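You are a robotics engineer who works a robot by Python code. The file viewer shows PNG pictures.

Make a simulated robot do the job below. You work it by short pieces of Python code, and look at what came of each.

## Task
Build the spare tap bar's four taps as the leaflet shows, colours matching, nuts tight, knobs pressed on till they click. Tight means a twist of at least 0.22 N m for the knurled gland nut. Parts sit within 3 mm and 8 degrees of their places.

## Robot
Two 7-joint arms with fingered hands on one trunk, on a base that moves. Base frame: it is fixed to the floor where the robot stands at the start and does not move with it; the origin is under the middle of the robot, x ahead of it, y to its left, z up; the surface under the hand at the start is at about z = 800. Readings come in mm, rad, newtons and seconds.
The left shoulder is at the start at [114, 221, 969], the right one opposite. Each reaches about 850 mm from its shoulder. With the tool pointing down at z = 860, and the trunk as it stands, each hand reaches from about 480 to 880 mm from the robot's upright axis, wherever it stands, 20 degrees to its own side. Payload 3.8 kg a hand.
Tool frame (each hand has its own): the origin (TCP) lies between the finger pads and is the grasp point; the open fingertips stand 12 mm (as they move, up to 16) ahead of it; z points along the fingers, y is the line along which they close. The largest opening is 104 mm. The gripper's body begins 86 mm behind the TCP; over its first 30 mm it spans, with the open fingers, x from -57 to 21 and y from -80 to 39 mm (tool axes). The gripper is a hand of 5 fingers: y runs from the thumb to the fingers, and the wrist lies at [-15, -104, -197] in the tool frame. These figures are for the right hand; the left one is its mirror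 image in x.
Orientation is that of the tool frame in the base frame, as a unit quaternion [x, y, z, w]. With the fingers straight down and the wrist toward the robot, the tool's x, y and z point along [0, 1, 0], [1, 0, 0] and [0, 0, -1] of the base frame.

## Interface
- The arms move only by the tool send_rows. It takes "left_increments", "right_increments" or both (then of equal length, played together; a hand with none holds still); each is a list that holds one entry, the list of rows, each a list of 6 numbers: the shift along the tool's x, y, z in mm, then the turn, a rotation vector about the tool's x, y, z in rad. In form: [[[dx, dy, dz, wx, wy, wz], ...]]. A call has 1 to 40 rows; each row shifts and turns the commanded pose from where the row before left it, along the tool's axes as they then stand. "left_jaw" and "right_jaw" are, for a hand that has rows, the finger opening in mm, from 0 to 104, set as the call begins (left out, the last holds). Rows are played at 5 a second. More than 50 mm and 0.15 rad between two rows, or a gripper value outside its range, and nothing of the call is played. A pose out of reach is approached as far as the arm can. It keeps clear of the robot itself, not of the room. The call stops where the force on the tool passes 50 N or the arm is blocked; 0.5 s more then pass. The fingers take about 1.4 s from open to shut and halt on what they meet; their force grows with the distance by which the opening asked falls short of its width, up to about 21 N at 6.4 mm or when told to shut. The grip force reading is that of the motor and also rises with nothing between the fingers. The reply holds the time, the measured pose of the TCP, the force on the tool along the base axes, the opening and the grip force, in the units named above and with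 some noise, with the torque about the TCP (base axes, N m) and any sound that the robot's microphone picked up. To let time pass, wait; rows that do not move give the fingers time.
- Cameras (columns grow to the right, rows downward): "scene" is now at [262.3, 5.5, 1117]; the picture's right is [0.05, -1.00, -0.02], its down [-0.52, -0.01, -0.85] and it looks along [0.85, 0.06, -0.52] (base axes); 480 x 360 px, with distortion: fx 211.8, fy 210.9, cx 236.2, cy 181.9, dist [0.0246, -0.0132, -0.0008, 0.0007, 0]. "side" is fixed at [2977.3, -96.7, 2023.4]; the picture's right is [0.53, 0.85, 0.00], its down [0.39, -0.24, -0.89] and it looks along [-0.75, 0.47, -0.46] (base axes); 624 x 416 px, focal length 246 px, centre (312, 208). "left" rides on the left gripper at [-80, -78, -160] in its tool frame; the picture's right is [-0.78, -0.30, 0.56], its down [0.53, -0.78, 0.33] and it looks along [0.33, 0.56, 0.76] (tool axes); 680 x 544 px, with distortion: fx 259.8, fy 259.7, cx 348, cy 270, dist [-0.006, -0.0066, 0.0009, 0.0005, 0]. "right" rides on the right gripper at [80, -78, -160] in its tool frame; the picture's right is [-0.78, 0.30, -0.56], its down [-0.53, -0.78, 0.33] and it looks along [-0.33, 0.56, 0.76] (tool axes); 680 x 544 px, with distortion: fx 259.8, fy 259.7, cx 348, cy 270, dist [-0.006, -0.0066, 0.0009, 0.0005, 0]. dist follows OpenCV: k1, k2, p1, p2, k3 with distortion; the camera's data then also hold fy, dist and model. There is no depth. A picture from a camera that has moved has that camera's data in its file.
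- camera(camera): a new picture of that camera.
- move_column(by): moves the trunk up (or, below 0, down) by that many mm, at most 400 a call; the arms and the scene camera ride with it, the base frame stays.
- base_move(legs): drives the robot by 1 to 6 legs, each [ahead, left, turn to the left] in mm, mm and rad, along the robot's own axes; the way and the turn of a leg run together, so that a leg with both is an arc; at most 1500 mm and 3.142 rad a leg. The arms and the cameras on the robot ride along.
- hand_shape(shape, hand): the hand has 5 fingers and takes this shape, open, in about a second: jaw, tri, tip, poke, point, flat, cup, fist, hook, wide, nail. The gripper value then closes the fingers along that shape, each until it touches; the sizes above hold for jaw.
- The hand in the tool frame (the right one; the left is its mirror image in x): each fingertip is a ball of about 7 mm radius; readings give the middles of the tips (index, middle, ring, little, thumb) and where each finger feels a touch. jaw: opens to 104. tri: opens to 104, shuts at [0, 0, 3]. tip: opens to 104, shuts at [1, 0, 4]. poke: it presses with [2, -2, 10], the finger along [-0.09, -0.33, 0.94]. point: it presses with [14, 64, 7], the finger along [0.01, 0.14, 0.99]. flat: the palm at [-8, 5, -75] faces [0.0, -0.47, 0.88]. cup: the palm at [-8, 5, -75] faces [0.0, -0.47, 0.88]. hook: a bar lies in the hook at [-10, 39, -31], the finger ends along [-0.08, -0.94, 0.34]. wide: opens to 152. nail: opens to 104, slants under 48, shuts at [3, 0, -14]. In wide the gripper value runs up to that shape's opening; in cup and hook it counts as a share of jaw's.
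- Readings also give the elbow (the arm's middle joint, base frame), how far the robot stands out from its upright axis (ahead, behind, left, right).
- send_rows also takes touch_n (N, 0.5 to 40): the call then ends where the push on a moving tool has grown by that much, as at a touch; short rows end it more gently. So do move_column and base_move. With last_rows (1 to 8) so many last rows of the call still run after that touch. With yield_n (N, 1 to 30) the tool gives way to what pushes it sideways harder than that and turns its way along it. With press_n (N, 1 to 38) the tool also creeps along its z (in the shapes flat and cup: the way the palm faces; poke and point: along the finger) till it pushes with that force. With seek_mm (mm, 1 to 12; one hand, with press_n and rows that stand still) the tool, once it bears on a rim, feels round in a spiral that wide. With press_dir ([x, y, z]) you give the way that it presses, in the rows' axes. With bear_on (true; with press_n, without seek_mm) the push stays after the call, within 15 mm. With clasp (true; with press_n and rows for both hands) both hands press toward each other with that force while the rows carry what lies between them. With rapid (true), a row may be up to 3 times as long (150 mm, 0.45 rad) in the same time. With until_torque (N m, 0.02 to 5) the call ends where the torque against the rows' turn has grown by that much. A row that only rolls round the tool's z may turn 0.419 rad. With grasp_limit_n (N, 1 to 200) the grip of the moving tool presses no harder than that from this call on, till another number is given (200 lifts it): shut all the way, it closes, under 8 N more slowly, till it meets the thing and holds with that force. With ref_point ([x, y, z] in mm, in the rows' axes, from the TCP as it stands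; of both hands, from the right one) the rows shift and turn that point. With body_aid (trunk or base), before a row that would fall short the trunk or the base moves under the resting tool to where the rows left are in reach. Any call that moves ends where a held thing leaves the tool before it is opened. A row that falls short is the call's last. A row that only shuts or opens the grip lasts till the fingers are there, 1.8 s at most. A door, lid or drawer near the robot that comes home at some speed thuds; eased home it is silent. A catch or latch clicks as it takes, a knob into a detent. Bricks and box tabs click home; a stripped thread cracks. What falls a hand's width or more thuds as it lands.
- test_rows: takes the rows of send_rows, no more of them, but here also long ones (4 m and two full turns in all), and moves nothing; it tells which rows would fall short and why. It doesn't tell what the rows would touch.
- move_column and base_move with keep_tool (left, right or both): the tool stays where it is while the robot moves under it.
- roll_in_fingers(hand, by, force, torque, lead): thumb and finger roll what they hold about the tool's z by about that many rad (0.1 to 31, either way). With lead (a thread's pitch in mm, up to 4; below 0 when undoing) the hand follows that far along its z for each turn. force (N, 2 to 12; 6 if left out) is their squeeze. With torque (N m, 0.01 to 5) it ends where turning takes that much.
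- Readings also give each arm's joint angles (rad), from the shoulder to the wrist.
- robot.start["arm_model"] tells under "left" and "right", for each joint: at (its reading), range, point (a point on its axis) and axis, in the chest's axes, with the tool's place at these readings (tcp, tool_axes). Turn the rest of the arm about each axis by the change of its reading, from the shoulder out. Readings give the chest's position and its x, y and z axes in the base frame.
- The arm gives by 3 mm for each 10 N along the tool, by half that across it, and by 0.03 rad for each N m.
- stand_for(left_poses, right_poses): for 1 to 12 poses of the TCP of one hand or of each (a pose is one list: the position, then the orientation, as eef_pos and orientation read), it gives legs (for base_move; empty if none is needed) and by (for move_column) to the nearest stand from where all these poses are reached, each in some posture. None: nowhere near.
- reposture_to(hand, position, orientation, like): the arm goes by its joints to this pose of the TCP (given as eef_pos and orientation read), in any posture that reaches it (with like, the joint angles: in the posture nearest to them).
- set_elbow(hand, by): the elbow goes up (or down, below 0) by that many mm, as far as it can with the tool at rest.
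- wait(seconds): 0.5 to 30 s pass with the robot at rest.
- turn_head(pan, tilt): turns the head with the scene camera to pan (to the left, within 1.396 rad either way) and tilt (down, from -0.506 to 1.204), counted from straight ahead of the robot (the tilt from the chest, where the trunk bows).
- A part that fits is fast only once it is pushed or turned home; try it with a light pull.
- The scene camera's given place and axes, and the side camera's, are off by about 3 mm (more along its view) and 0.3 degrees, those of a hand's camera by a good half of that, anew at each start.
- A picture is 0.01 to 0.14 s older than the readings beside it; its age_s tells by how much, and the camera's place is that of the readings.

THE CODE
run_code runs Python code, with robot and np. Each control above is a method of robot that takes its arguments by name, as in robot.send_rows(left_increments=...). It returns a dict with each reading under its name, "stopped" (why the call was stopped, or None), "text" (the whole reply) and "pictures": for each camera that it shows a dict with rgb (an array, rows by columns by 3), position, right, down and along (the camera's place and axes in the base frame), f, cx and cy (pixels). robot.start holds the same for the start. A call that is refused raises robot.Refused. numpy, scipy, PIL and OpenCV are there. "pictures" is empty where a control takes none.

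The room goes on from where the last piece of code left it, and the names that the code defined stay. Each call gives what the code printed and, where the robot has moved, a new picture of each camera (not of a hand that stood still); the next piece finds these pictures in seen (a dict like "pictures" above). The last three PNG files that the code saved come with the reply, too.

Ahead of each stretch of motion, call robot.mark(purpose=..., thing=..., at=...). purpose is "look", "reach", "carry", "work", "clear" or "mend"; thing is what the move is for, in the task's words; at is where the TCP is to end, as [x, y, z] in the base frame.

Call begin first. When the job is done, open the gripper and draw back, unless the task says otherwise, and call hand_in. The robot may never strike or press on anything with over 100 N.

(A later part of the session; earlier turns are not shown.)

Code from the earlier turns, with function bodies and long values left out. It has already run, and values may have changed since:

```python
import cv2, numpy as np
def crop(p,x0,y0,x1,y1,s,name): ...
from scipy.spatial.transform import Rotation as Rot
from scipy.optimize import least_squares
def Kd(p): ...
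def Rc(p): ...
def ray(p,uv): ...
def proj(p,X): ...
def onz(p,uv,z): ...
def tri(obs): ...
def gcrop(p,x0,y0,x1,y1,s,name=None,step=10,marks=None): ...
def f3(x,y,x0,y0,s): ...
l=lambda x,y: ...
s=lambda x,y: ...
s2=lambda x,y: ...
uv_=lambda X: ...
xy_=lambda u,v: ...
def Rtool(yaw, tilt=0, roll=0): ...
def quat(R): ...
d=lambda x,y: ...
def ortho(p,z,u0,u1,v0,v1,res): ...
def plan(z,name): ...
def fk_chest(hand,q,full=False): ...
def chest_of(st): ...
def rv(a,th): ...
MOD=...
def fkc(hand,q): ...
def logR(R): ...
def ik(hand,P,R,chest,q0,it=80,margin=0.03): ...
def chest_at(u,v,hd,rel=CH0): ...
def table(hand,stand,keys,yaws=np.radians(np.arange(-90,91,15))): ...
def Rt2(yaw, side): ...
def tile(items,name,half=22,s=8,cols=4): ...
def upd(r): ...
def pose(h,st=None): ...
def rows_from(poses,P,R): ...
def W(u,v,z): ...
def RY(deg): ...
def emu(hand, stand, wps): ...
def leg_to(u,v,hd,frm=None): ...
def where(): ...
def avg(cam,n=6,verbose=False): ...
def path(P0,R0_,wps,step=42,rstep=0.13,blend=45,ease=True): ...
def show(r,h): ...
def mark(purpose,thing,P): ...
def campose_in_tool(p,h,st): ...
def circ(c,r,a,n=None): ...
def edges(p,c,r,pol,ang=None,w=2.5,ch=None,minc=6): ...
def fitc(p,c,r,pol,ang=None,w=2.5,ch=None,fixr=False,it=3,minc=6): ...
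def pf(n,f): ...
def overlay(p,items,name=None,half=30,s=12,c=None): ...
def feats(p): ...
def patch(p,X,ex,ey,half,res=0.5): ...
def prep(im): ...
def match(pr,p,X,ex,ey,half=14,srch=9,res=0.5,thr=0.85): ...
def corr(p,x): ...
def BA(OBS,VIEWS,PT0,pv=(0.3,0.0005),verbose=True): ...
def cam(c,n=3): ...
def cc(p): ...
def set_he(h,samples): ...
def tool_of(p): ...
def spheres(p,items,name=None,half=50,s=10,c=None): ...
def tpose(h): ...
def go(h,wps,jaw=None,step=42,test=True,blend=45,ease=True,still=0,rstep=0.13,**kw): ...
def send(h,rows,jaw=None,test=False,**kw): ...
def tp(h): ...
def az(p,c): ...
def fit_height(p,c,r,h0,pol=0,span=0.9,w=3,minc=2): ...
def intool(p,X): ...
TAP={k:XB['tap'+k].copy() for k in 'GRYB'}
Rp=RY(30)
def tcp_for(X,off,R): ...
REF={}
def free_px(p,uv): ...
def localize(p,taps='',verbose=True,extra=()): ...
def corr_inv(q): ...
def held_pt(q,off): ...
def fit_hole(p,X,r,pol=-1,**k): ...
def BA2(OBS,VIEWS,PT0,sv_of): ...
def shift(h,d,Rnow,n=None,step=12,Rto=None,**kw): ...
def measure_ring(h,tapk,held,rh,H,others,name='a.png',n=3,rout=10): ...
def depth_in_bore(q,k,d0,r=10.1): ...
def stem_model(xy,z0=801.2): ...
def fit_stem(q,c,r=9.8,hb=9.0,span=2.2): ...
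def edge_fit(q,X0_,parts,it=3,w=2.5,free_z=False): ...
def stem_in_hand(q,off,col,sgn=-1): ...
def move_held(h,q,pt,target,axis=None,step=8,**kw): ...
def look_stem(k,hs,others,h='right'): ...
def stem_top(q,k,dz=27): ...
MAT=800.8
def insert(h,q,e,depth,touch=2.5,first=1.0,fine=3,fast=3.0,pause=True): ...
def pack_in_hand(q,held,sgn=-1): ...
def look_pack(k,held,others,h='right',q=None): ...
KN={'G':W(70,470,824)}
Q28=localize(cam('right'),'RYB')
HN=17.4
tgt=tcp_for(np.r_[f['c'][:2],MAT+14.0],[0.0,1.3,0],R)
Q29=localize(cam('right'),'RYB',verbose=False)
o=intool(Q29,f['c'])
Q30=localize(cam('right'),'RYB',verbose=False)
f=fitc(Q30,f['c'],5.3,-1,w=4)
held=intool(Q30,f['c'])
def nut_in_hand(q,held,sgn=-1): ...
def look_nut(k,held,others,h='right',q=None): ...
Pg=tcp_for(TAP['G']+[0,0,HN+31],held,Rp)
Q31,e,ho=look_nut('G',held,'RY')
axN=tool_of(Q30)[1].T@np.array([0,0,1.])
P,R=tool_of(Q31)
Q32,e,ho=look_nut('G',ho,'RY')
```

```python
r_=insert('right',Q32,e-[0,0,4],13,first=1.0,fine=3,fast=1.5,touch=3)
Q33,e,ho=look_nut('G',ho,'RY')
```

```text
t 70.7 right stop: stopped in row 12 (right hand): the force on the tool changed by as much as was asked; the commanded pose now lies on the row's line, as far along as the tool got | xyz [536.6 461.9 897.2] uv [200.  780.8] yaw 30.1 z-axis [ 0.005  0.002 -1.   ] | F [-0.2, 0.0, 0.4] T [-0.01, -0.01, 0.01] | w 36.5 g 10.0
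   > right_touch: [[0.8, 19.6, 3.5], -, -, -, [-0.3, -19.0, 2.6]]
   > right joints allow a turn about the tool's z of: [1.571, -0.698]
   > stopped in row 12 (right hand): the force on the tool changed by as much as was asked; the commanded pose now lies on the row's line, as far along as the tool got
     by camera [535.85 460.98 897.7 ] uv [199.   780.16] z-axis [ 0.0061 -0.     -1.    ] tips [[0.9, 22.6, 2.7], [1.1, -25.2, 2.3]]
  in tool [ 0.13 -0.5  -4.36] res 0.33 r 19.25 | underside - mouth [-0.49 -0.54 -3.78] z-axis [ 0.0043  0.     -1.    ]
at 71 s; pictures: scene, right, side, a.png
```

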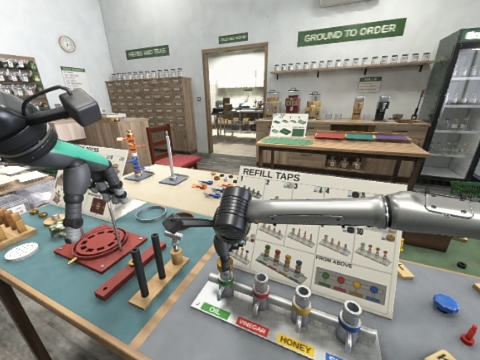

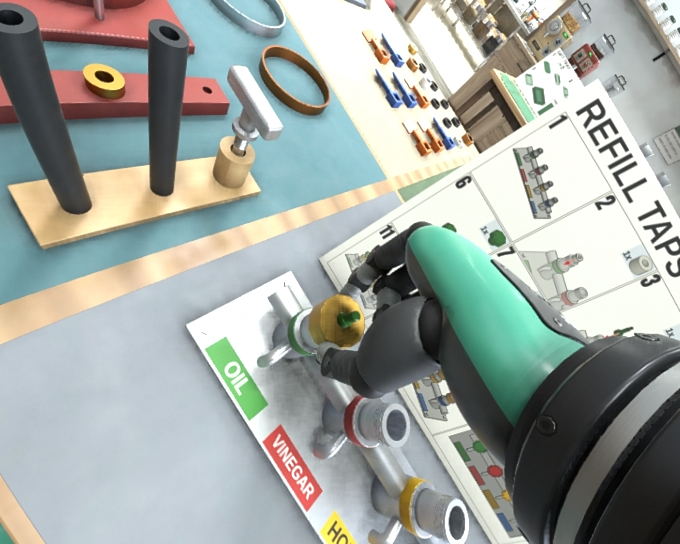

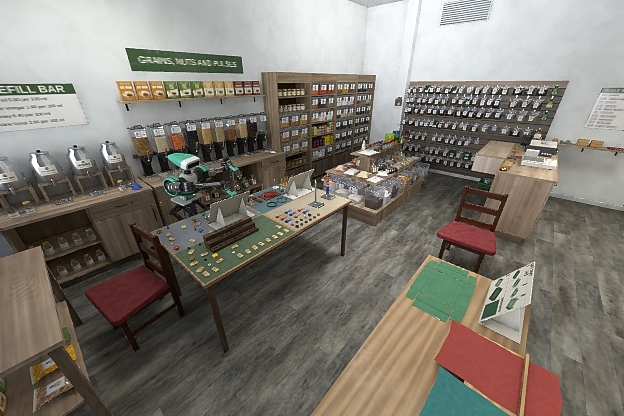

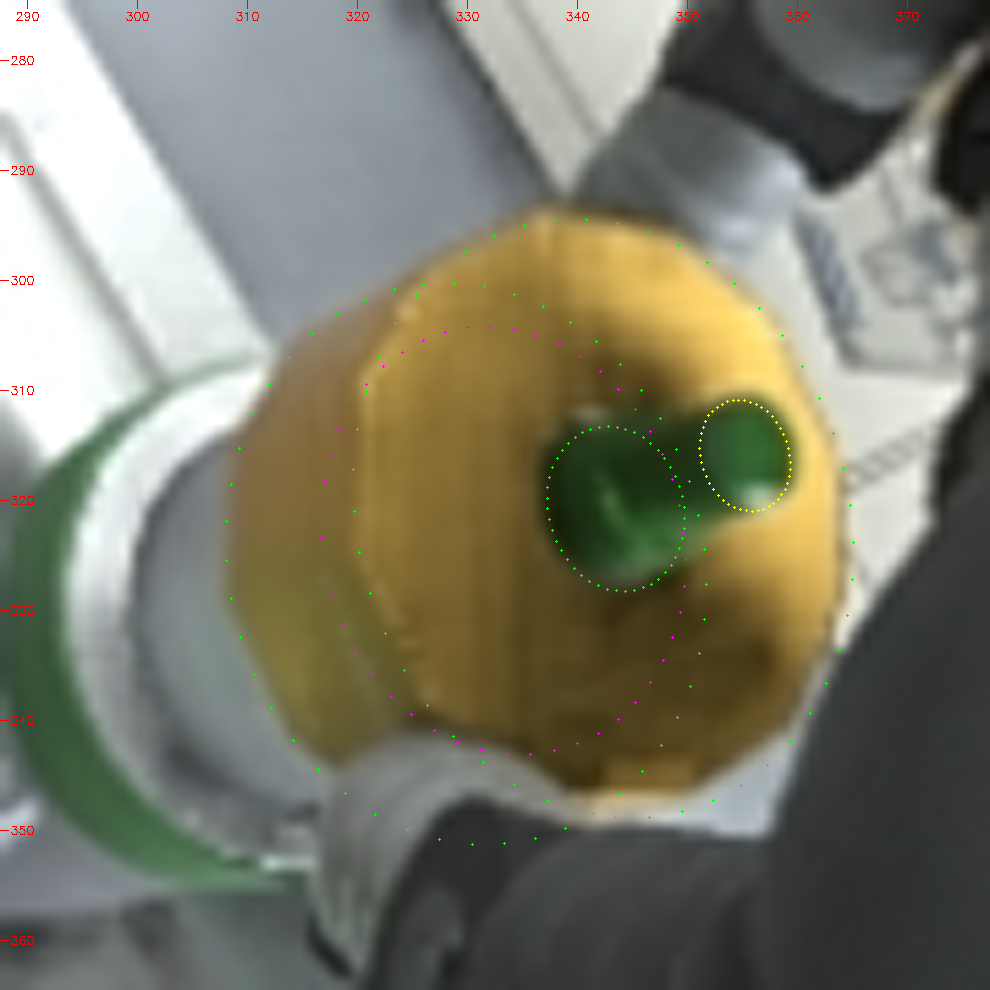

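```python
mark('work','gland nut',tpose('right')[0]-[0,0,7])
r_=upd(robot.roll_in_fingers(hand='right',by=6.3,force=6,torque=0.3,lead=2.0));show(r_,'right');tp('right')
def nut_on_tap(k,others,h='right',h0=12,q=None):
    q=q or localize(cam(h),others,verbose=False);sgn=-1 if h=='right' else 1;z=h0
    for it in range(4):
        c=TAP[k]+[0,0,z];a=az(q,c)
        E1=edges(q,c,19.0,0,a+sgn*np.r_[np.linspace(-0.4,1.6,30),np.linspace(2.7,4.6,30)],3 if it==0 else 1.5,minc=3)
        E2=edges(q,c-[0,0,HN],19.0,0,a+sgn*np.linspace(-0.4,1.2,30),3 if it==0 else 1.5,minc=3)
        fn=lambda x:np.r_[np.linalg.norm(onz(q,E1[:,1:3],TAP[k][2]+x[0])[:,:2]-TAP[k][:2],axis=1)-19,np.linalg.norm(onz(q,E2[:,1:3],TAP[k][2]+x[0]-HN)[:,:2]-TAP[k][:2],axis=1)-19]
        z=least_squares(fn,[z],loss='cauchy',f_scale=0.3).x[0]
    c=TAP[k]+[0,0,z];print('  nut top above mouth %.2f'%z,'in tool',np.round(intool(q,c),2))
    overlay(q,[(c,19.0,(0,255,0)),(c,5.3,(0,255,0)),(c-[0,0,HN],19.0,(0,255,0)),(TAP[k]+[0,0,27.5],3.4,(255,255,0))],'a.png',half=45,s=11,c=proj(q,c)-[10,0])
    return q,z
_,z=nut_on_tap('G','RY',h0=13.6,q=Q33)
Q34,z=nut_on_tap('G','RY',h0=12)
```

```text
t 91.2 right stop: None | xyz [536.6 460.9 895.5] uv [199.7 779.9] yaw 30.1 z-axis [ 0.005  0.002 -1.   ] | F [0.0, -1.0, -0.3] T [-0.01, -0.01, 0.0] | w 41.0 g 0.0
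   > fingers rolled: 6.283
   > strokes: 10
     by camera [535.68 461.77 896.08] uv [199.05 780.98] z-axis [ 0.005   0.0011 -1.    ] tips [[6.5, 26.7, 3.8], [-7.6, -28.2, 2.3]]
  nut top above mouth 12.87 in tool [ 0.14  0.23 -3.61]
  nut top above mouth 10.26 in tool [ 0.13 -0.27 -2.86]
at 91 s; pictures: scene, right, side, a.png
```

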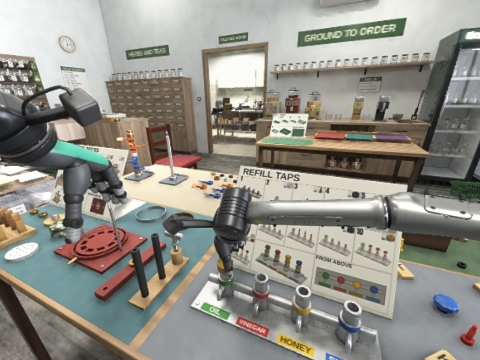

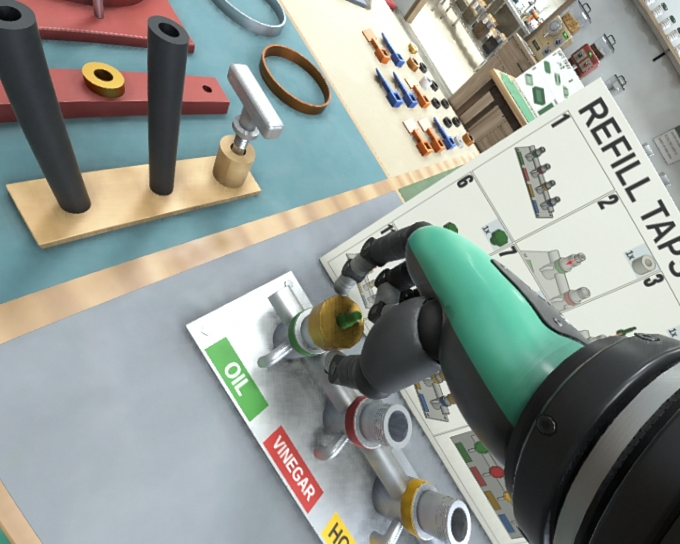

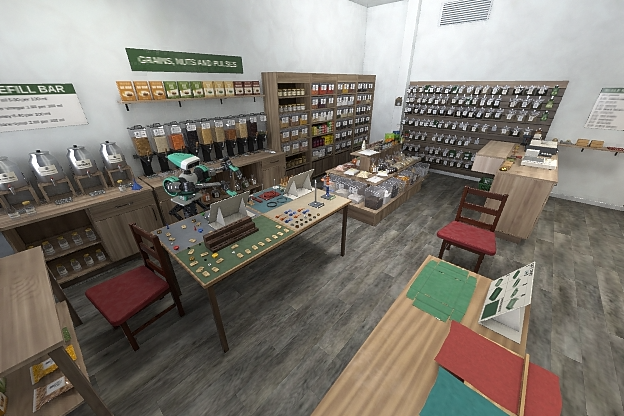

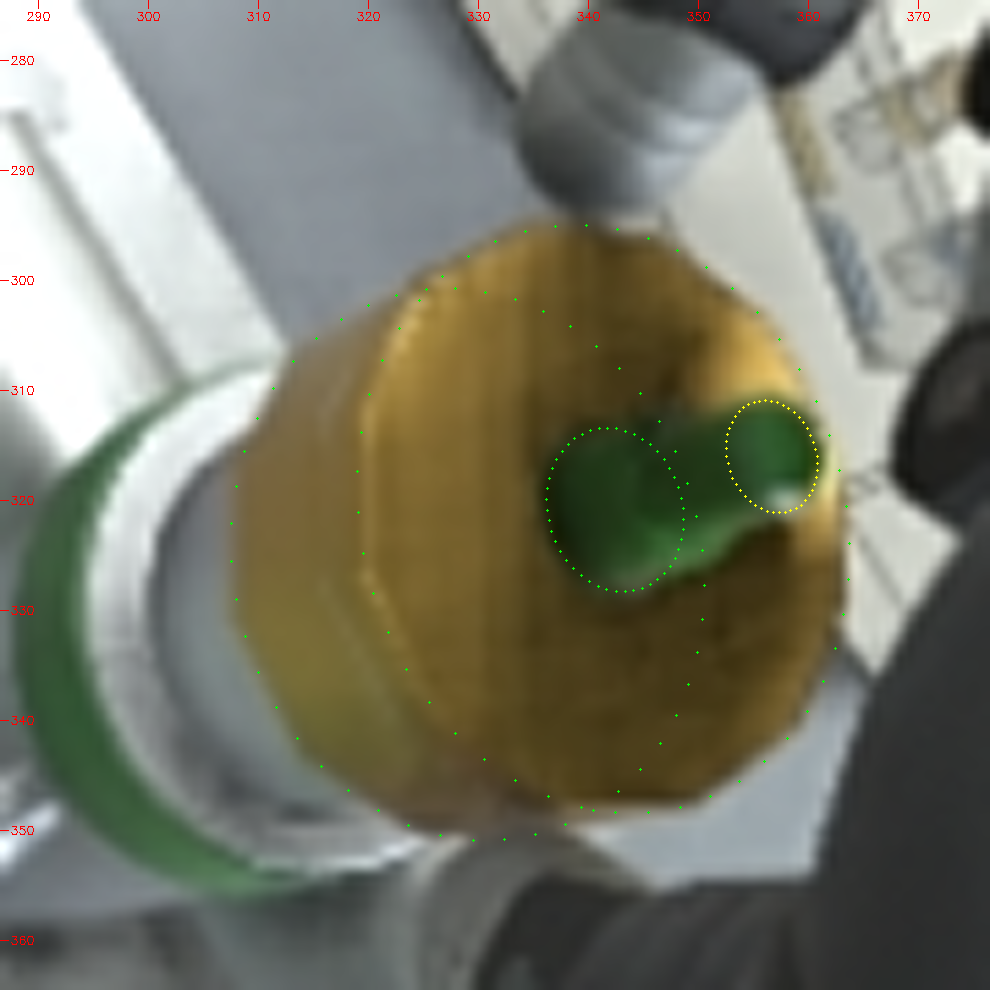

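```python
r_=upd(robot.roll_in_fingers(hand='right',by=18.8,force=6,torque=0.3,lead=2.0));show(r_,'right');tp('right')
Q35,z=nut_on_tap('G','RY',h0=6.5)
```

```text
t 151.5 right stop: None | xyz [528.1 456.9 890.6] uv [190.4 778.4] yaw -39.6 z-axis [ 0.003 -0.008 -1.   ] | F [-1.1, 1.4, -0.4] T [0.01, 0.01, 0.0] | w 47.5 g 0.1
   > left_mean force: [0.13, -0.02, -0.18]
   > right_mean force: [-0.72, -1.28, 0.19]
   > fingers rolled: 12.723
   > strokes: 17
     by camera [527.11 454.86 891.58] uv [188.88 776.77] z-axis [ 0.0016 -0.0095 -1.    ] tips [[-0.1, 31.7, 4.3], [0.0, -31.3, 3.5]]
  nut top above mouth 6.81 in tool [ 8.38  6.15 -4.58]
at 152 s; pictures: scene, right, side, a.png
```

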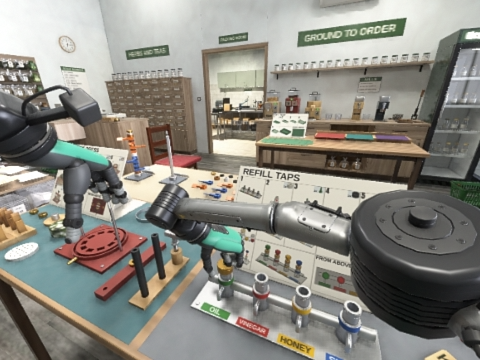

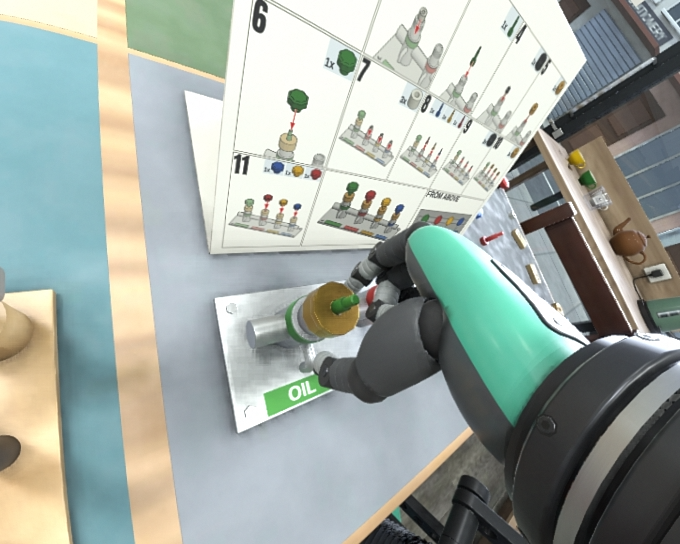

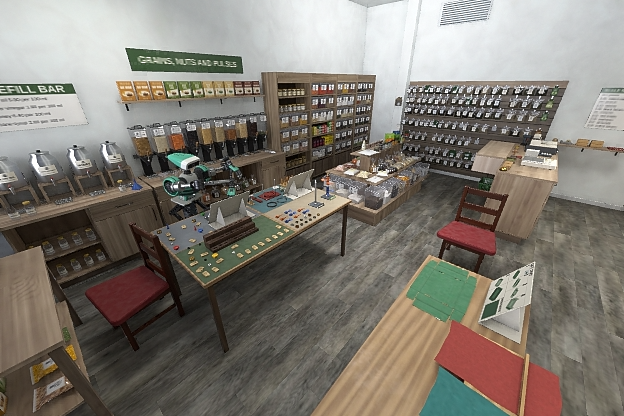

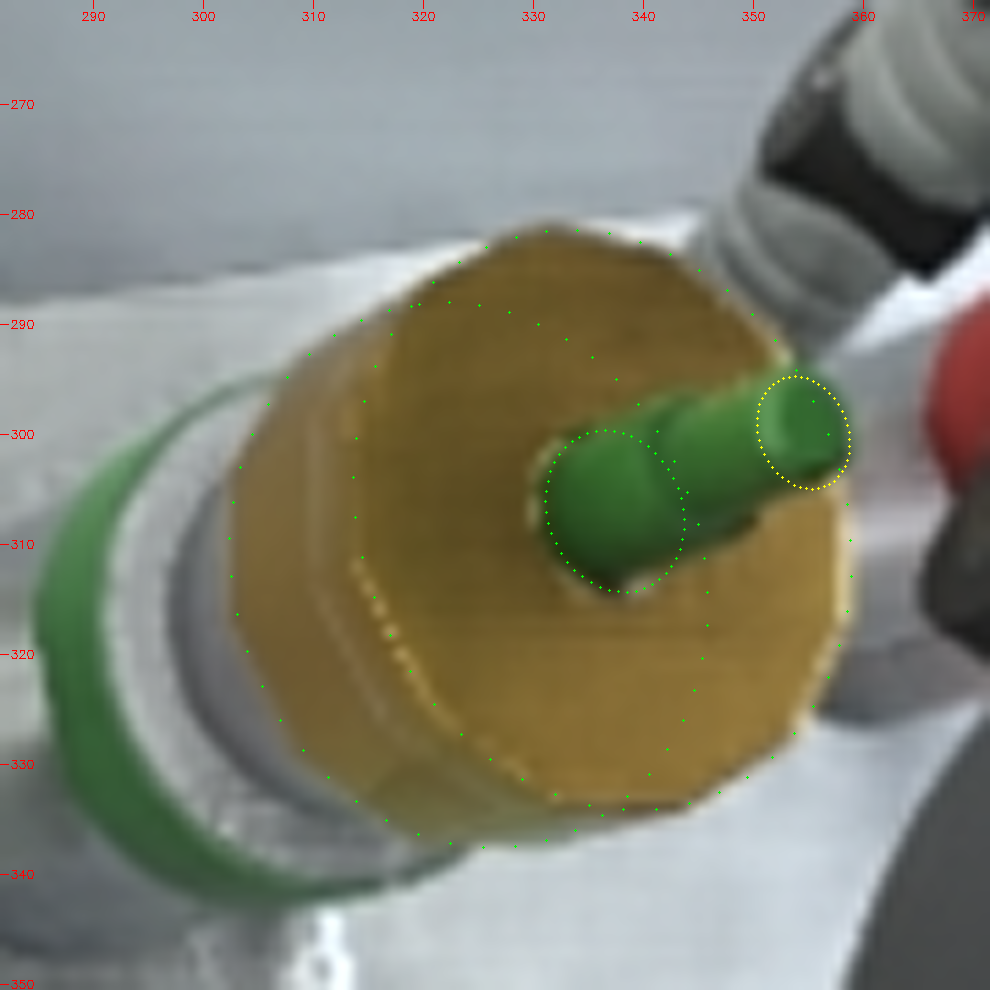

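```python
print(r_['text'])
Q=localize(cam('right'),'')
L=localize(cam('left'),'R')
for i,(pr,X,ex,ey) in REF.items():
    if X[2]<808:
        m=match(pr,L,X,ex,ey,half=12,srch=6)
        if m is not None:print('label',np.round(uv_(X)),np.round(onz(L,m,X[2])-X,2))
crop(L,460,150,680,320,6,'a.png')
print(MOD['right']['lo'],MOD['right']['hi'])
```

```text
time_s: 151.5
left_eef_pos: [340.7, 552.5, 1084.3]
left_orientation: [0.448, 0.894, 0.0, -0.001]
left_force: [-0.6, -0.1, 0.7]
left_mean force: [0.13, -0.02, -0.18]
left_ft_torque: [0.02, 0.02, 0.03]
left_grip_width: 103.9
left_grasp_force: 0.1
left_shape: jaw
left_fingertips: [[-6.6, 58.3, 3.1], [10.7, 60.0, 3.7], [28.1, 59.7, 0.1], [43.6, 57.2, -19.2], [0.2, -58.6, 1.9]]
left_joint angles: [1.784, 1.192, -0.967, 2.079, 1.375, -1.679, 0.808]
left_elbow: [-22.1, 570.4, 1107.8]
right_eef_pos: [528.1, 456.9, 890.6]
right_orientation: [0.835, 0.551, -0.001, 0.004]
right_force: [-1.1, 1.4, -0.4]
right_mean force: [-0.72, -1.28, 0.19]
right_ft_torque: [0.01, 0.01, 0.0]
right_grip_width: 47.5
right_grasp_force: 0.1
right_shape: tip
right_fingertips: [[-0.1, 31.7, 4.3], [-8.8, -3.1, -47.6], [-24.8, -7.8, -56.0], [-36.1, -7.8, -62.7], [0.0, -31.3, 3.5]]
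right_joint angles: [1.932, -0.197, -1.827, 0.979, -1.812, 1.806, -0.983]
right_elbow: [467.3, 162.3, 1129.0]
trunk travel left (down, up): [-176.0, 281.0]
robot x, y, heading: [105.5, 62.2, 0.641]
stands out: [614.0, 378.0, 558.0, 348.0]
chest position: [128.4, 80.4, 1099.6]
chest axes: [[0.784, 0.5859, -0.205], [-0.5986, 0.801, -0.0001], [0.1642, 0.1229, 0.9788]]
head pan, tilt: [0.058, 0.171]
fingers rolled: 12.723
strokes: 17
  located with 83 points, med px 0.14 tool shift [-0.26  2.38 -1.5 ] z-axis [ 0.0011 -0.0113 -0.9999]
  mouth R [560.6  375.93 887.8 ] r 9.86 res 0.23 n 54
  located with 39 points, med px 0.10 tool shift [-1.67 -0.51  0.27] z-axis [ 0.0014  0.0015 -1.    ]
label [140. 664.] [ 0.16 -0.2   0.  ]
label [134. 691.] [-0.02 -0.16  0.  ]
label [140. 724.] [-0.05  0.11  0.  ]
label [140. 754.] [-0.08  0.05  0.  ]
label [140. 784.] [0.06 0.08 0.  ]
label [140. 815.] [0.03 0.08 0.  ]
[-1.15192 -0.40143 -2.56563  0.03491 -2.86234 -2.00713 -3.00197] [2.96706 2.56563 2.56563 2.51327 2.86234 2.00713 3.00197]
at 152 s; pictures: a.png
```

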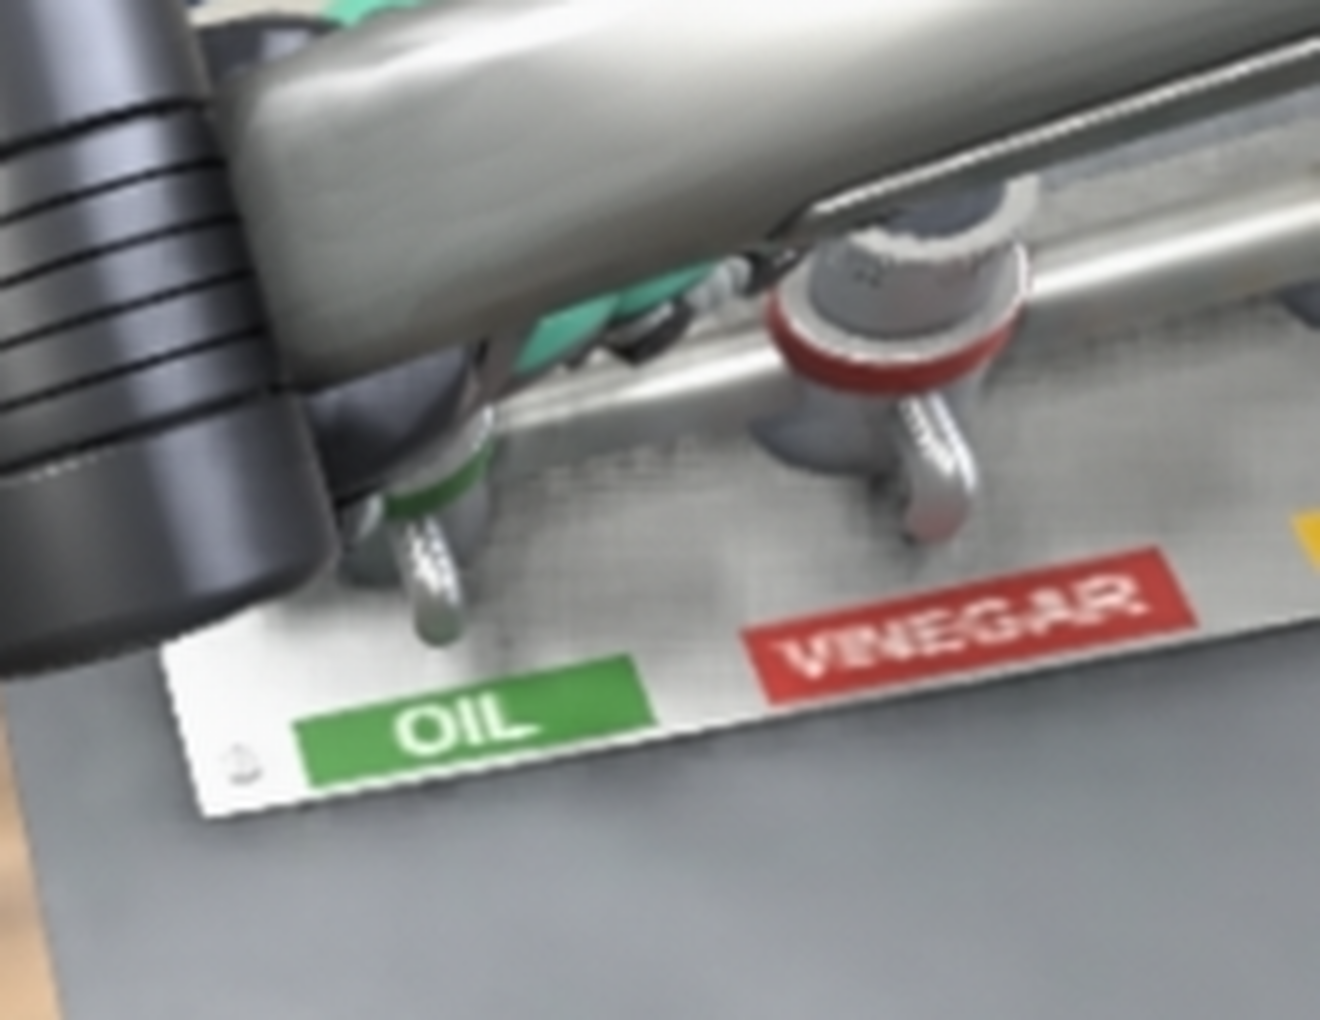

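```python
P,R=tool_of(Q)
tgt=tcp_for(TAP['G']+[0,0,6.8-4.0],[0.0,0.4,0],RY(40))
mark('work','gland nut',tgt)
ps=[(P+(tgt-P)*1.0,Rot.from_rotvec([0,0,0.1]).as_matrix()@R),(tgt,RY(40))]
rows=rows_from(path(P,R,ps,step=6,rstep=0.14,blend=0.01),P,R)
r_=send('right',rows,jaw=52,test=True);print(r_['right_joint angles'])
Q36,z=nut_on_tap('G','RY',h0=6.8)
```

```text
t 154.3 right stop: None | xyz [536.7 460.8 891.6] uv [199.8 779.8] yaw 40.1 z-axis [ 0.006  0.005 -1.   ] | F [0.4, 0.4, -0.2] T [-0.04, 0.03, -0.01] | w 50.8 g 0.0
   > right joints allow a turn about the tool's z of: [1.745, -0.524]
     by camera [535.63 460.48 891.92] uv [198.64 779.75] z-axis [ 0.0055  0.0046 -1.    ] tips [[0.2, 32.4, 4.5], [-0.4, -34.6, 3.3]]
[1.866, 0.328, -1.681, 1.571, -2.044, 1.11, -2.098]
  nut top above mouth 6.70 in tool [ 1.32  0.9  -3.69]
at 154 s; pictures: scene, right, side, a.png
```

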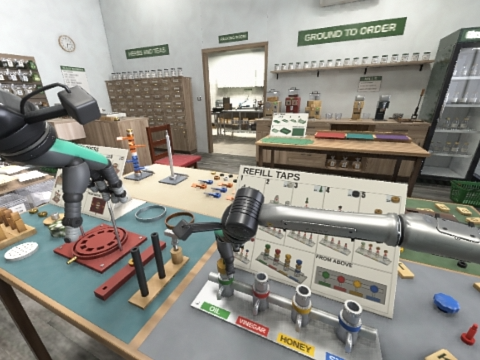

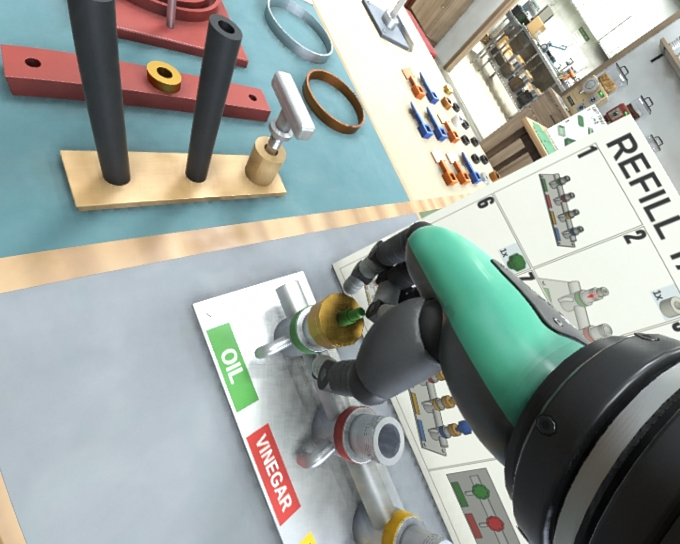

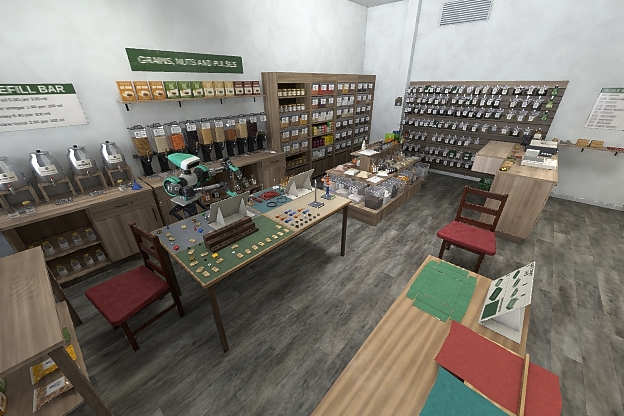

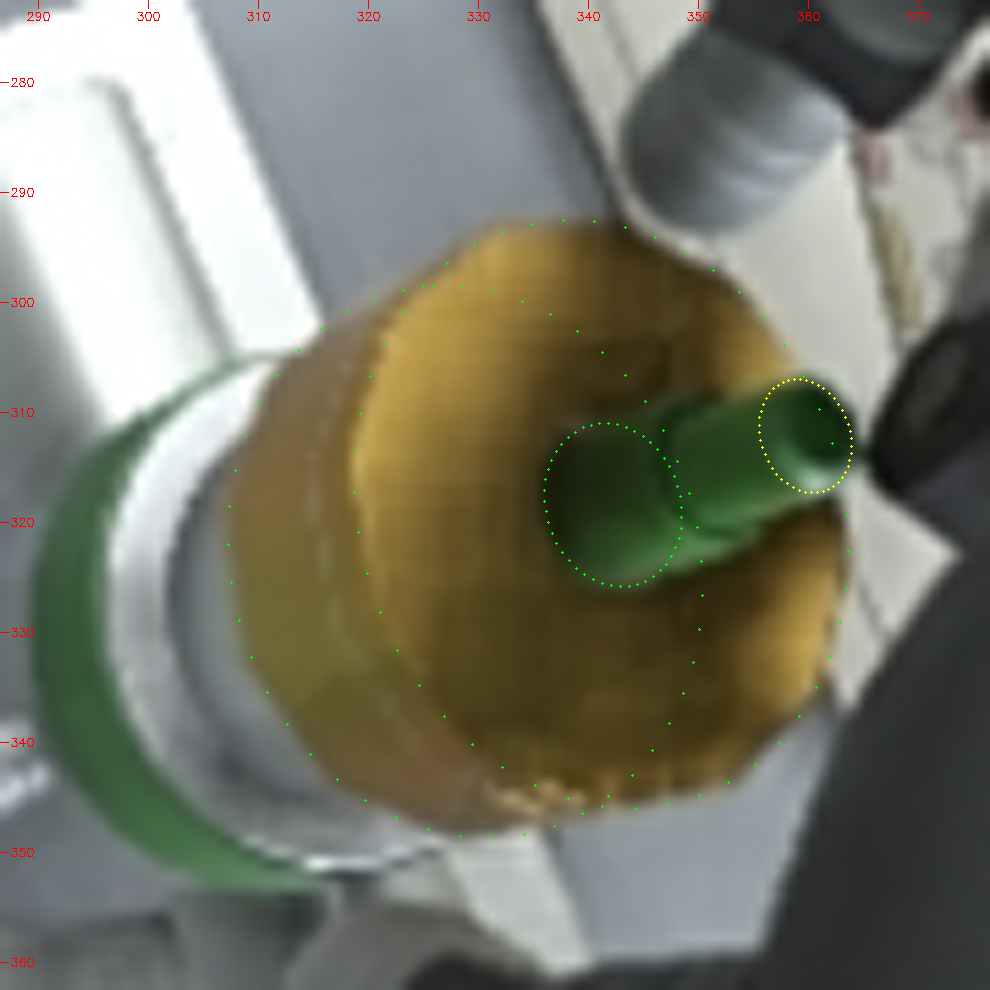

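```python
def nut_phase(q,k,z,h='right'):
    sgn=-1 if h=='right' else 1;c=TAP[k]+[0,0,z];a=az(q,c)
    E1=edges(q,c,19.0,0,a+sgn*np.r_[np.linspace(-0.4,1.6,80),np.linspace(2.7,4.6,80)],1.6,minc=3)
    E2=edges(q,c-[0,0,HN],19.0,0,a+sgn*np.linspace(-0.4,1.2,70),1.6,minc=3)
    X=np.r_[onz(q,E1[:,1:3],c[2])[:,:2],onz(q,E2[:,1:3],c[2]-HN)[:,:2]]-c[:2];th=np.arctan2(X[:,1],X[:,0]);rr=np.linalg.norm(X,axis=1)
    best=[]
    for ph in np.radians(np.arange(0,30,0.5)):
        m=19/np.cos((th-ph)%(np.pi/6)-np.pi/12);A=np.c_[np.ones(len(th)),np.cos(th),np.sin(th),np.cos(2*th),np.sin(2*th)]
        res=rr-m;w=np.ones(len(th))
        for i in range(3):
            x=np.linalg.lstsq(A*w[:,None],res*w,rcond=None)[0];d=res-A@x;w=1/np.sqrt(1+(d/0.25)**2)
        best.append(np.log1p((d/0.25)**2).sum())
    return np.argmin(best)*0.5
print('phase',nut_phase(Q36,'G',6.7),nut_phase(Q35,'G',6.8))
r_=send('right',[[1.2,0.5,0,0,0,0],[0]*6],jaw=0,grasp_limit_n=200)
r_=send('right',[[0,0,0,0,0,0.03]]*25,until_torque=0.3)
Q37,z=nut_on_tap('G','RY',h0=6.8);print('phase',nut_phase(Q37,'G',z))
```

```text
phase 15.5 15.5
t 155.1 right stop: None | xyz [536.6 462.2 891. ] uv [200.1 781.1] yaw 39.9 z-axis [ 0.002  0.006 -1.   ] | F [-0.3, -0.3, 0.8] T [0.0, -0.01, 0.0] | w 35.8 g 2.9
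   > right_touch: [[-0.8, 18.1, 3.9], -, -, -, [0.8, -19.9, 2.5]]
   > right joints allow a turn about the tool's z of: [1.745, -0.524]
     by camera [535.65 461.35 891.54] uv [198.9  780.58] z-axis [ 0.0038  0.0053 -1.    ] tips [[-0.7, 23.9, 4.7], [0.1, -27.1, 3.1]]
t 158.2 right stop: stopped in row 8 (right hand): the torque grew by the amount asked; the commanded pose is now the measured one | xyz [536.4 462.7 891. ] uv [200.  781.7] yaw 29.4 z-axis [-0.001  0.007 -1.   ] | F [0.4, 1.5, -0.6] T [0.03, -0.03, 0.37] | w 29.0 g 20.8
   > right_touch: [[-0.3, 18.4, 4.4], -, -, -, [-1.1, -20.1, 2.5]]
   > right joints allow a turn about the tool's z of: [1.396, -0.698]
   > stopped in row 8 (right hand): the torque grew by the amount asked; the commanded pose is now the measured one
     by camera [535.62 462.94 891.24] uv [199.32 782.11] z-axis [ 2.0e-04  7.8e-03 -1.0e+00] tips [[0.6, 22.0, 3.6], [-1.4, -25.1, 3.0]]
  nut top above mouth 6.53 in tool [-0.58 -0.15 -4.08]
phase 12.0
at 158 s; pictures: scene, right, side, a.png
```

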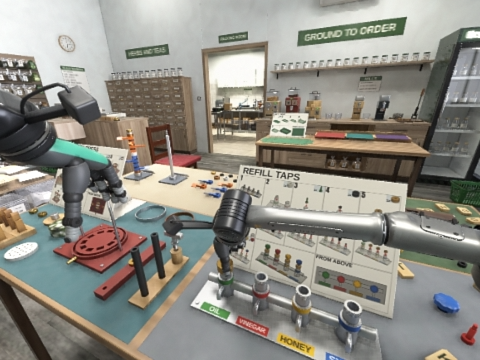

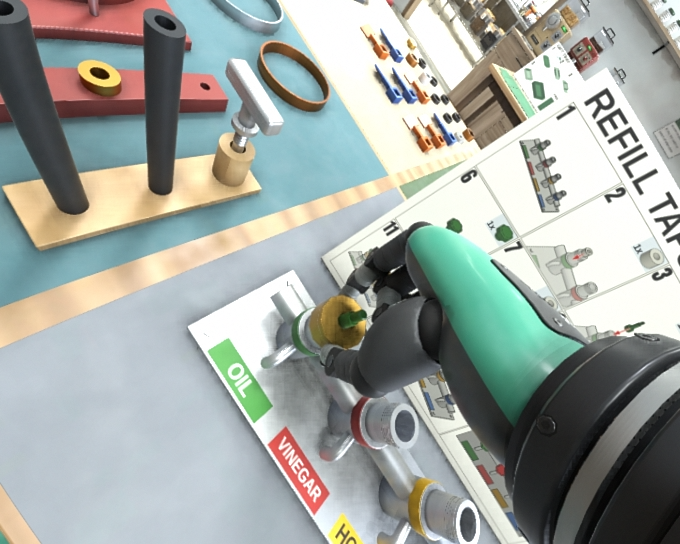

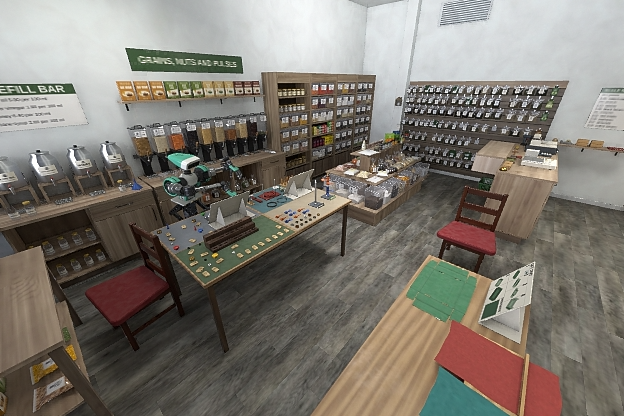

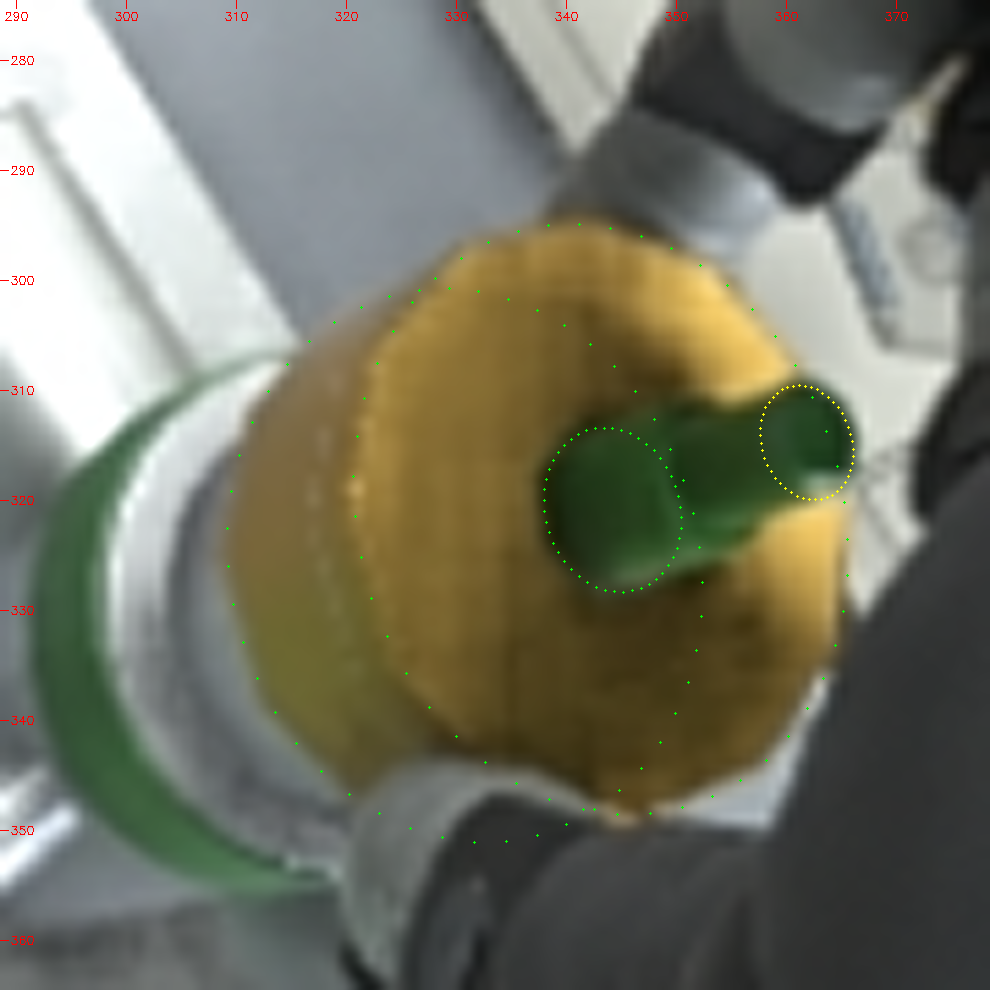

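```python
mark('clear','gland nut',tpose('right')[0]+[0,0,55])
r_=send('right',[[0]*6],jaw=62)
Rg=RY(-45);off=np.array([0.0,0.8,0]);X=np.r_[KN['G'][:2],MAT+20]
Pg=tcp_for(X,off,Rg)
mark('reach','green knob',Pg)
P,R=tpose('right')
r_=go('right',[(P+[0,0,68],RY(30)),(W(100,620,955),RY(-15)),(Pg+[0,0,90],Rg),(Pg+[0,0,38],Rg)]);print(r_['right_joint angles'],r_['right_elbow'])
Q38=localize(cam('right'),'YB')
overlay(Q38,[(KN['G'],22),(KN['G']-[0,0,11],22)],'a.png',half=45,s=11,c=(325,322));
```

```text
t 159.9 right stop: None | xyz [535.4 463.5 891.4] uv [199.3 782.7] yaw 28.9 z-axis [-0.001  0.007 -1.   ] | F [-0.4, 0.8, 0.5] T [0.0, -0.02, 0.0] | w 61.8 g 0.0
   > left_mean force: [-0.05, -0.01, -0.06]
   > right_mean force: [0.02, 0.25, 0.01]
   > right joints allow a turn about the tool's z of: [1.396, -0.698]
     by camera [534.58 462.18 891.18] uv [198.12 781.67] z-axis [-0.0011  0.0069 -1.    ] tips [[-0.5, 37.7, 3.8], [0.2, -39.3, 3.5]]
t 163.2 right stop: None | xyz [498.7 130.1 860.7] uv [ 69.6 473.4] yaw -45.0 z-axis [-0.002 -0.001 -1.   ] | F [0.2, -0.1, 0.3] T [-0.04, -0.02, 0.0] | w 61.9 g 0.1
   > right joints allow a turn about the tool's z of: [4.014, 0.0]
     by camera [497.23 129.19 859.37] uv [ 67.97 472.9 ] z-axis [-8.e-04  2.e-04 -1.e+00] tips [[-0.5, 37.7, 3.8], [0.2, -39.3, 3.5]]
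[2.32, 0.693, -2.173, 2.461, -1.705, 1.717, -0.34] [565.5, -78.9, 1200.4]
  mouth Y [586.32 289.51 887.8 ] r 10.28 res 0.04 n 72
  mouth B [611.93 203.   887.8 ] r 10.27 res 0.06 n 72
  located with 18 points, med px 0.27 tool shift [0.32 0.88 0.09] z-axis [-0.e+00 -5.e-04 -1.e+00]
at 163 s; pictures: scene, right, side, a.png
```

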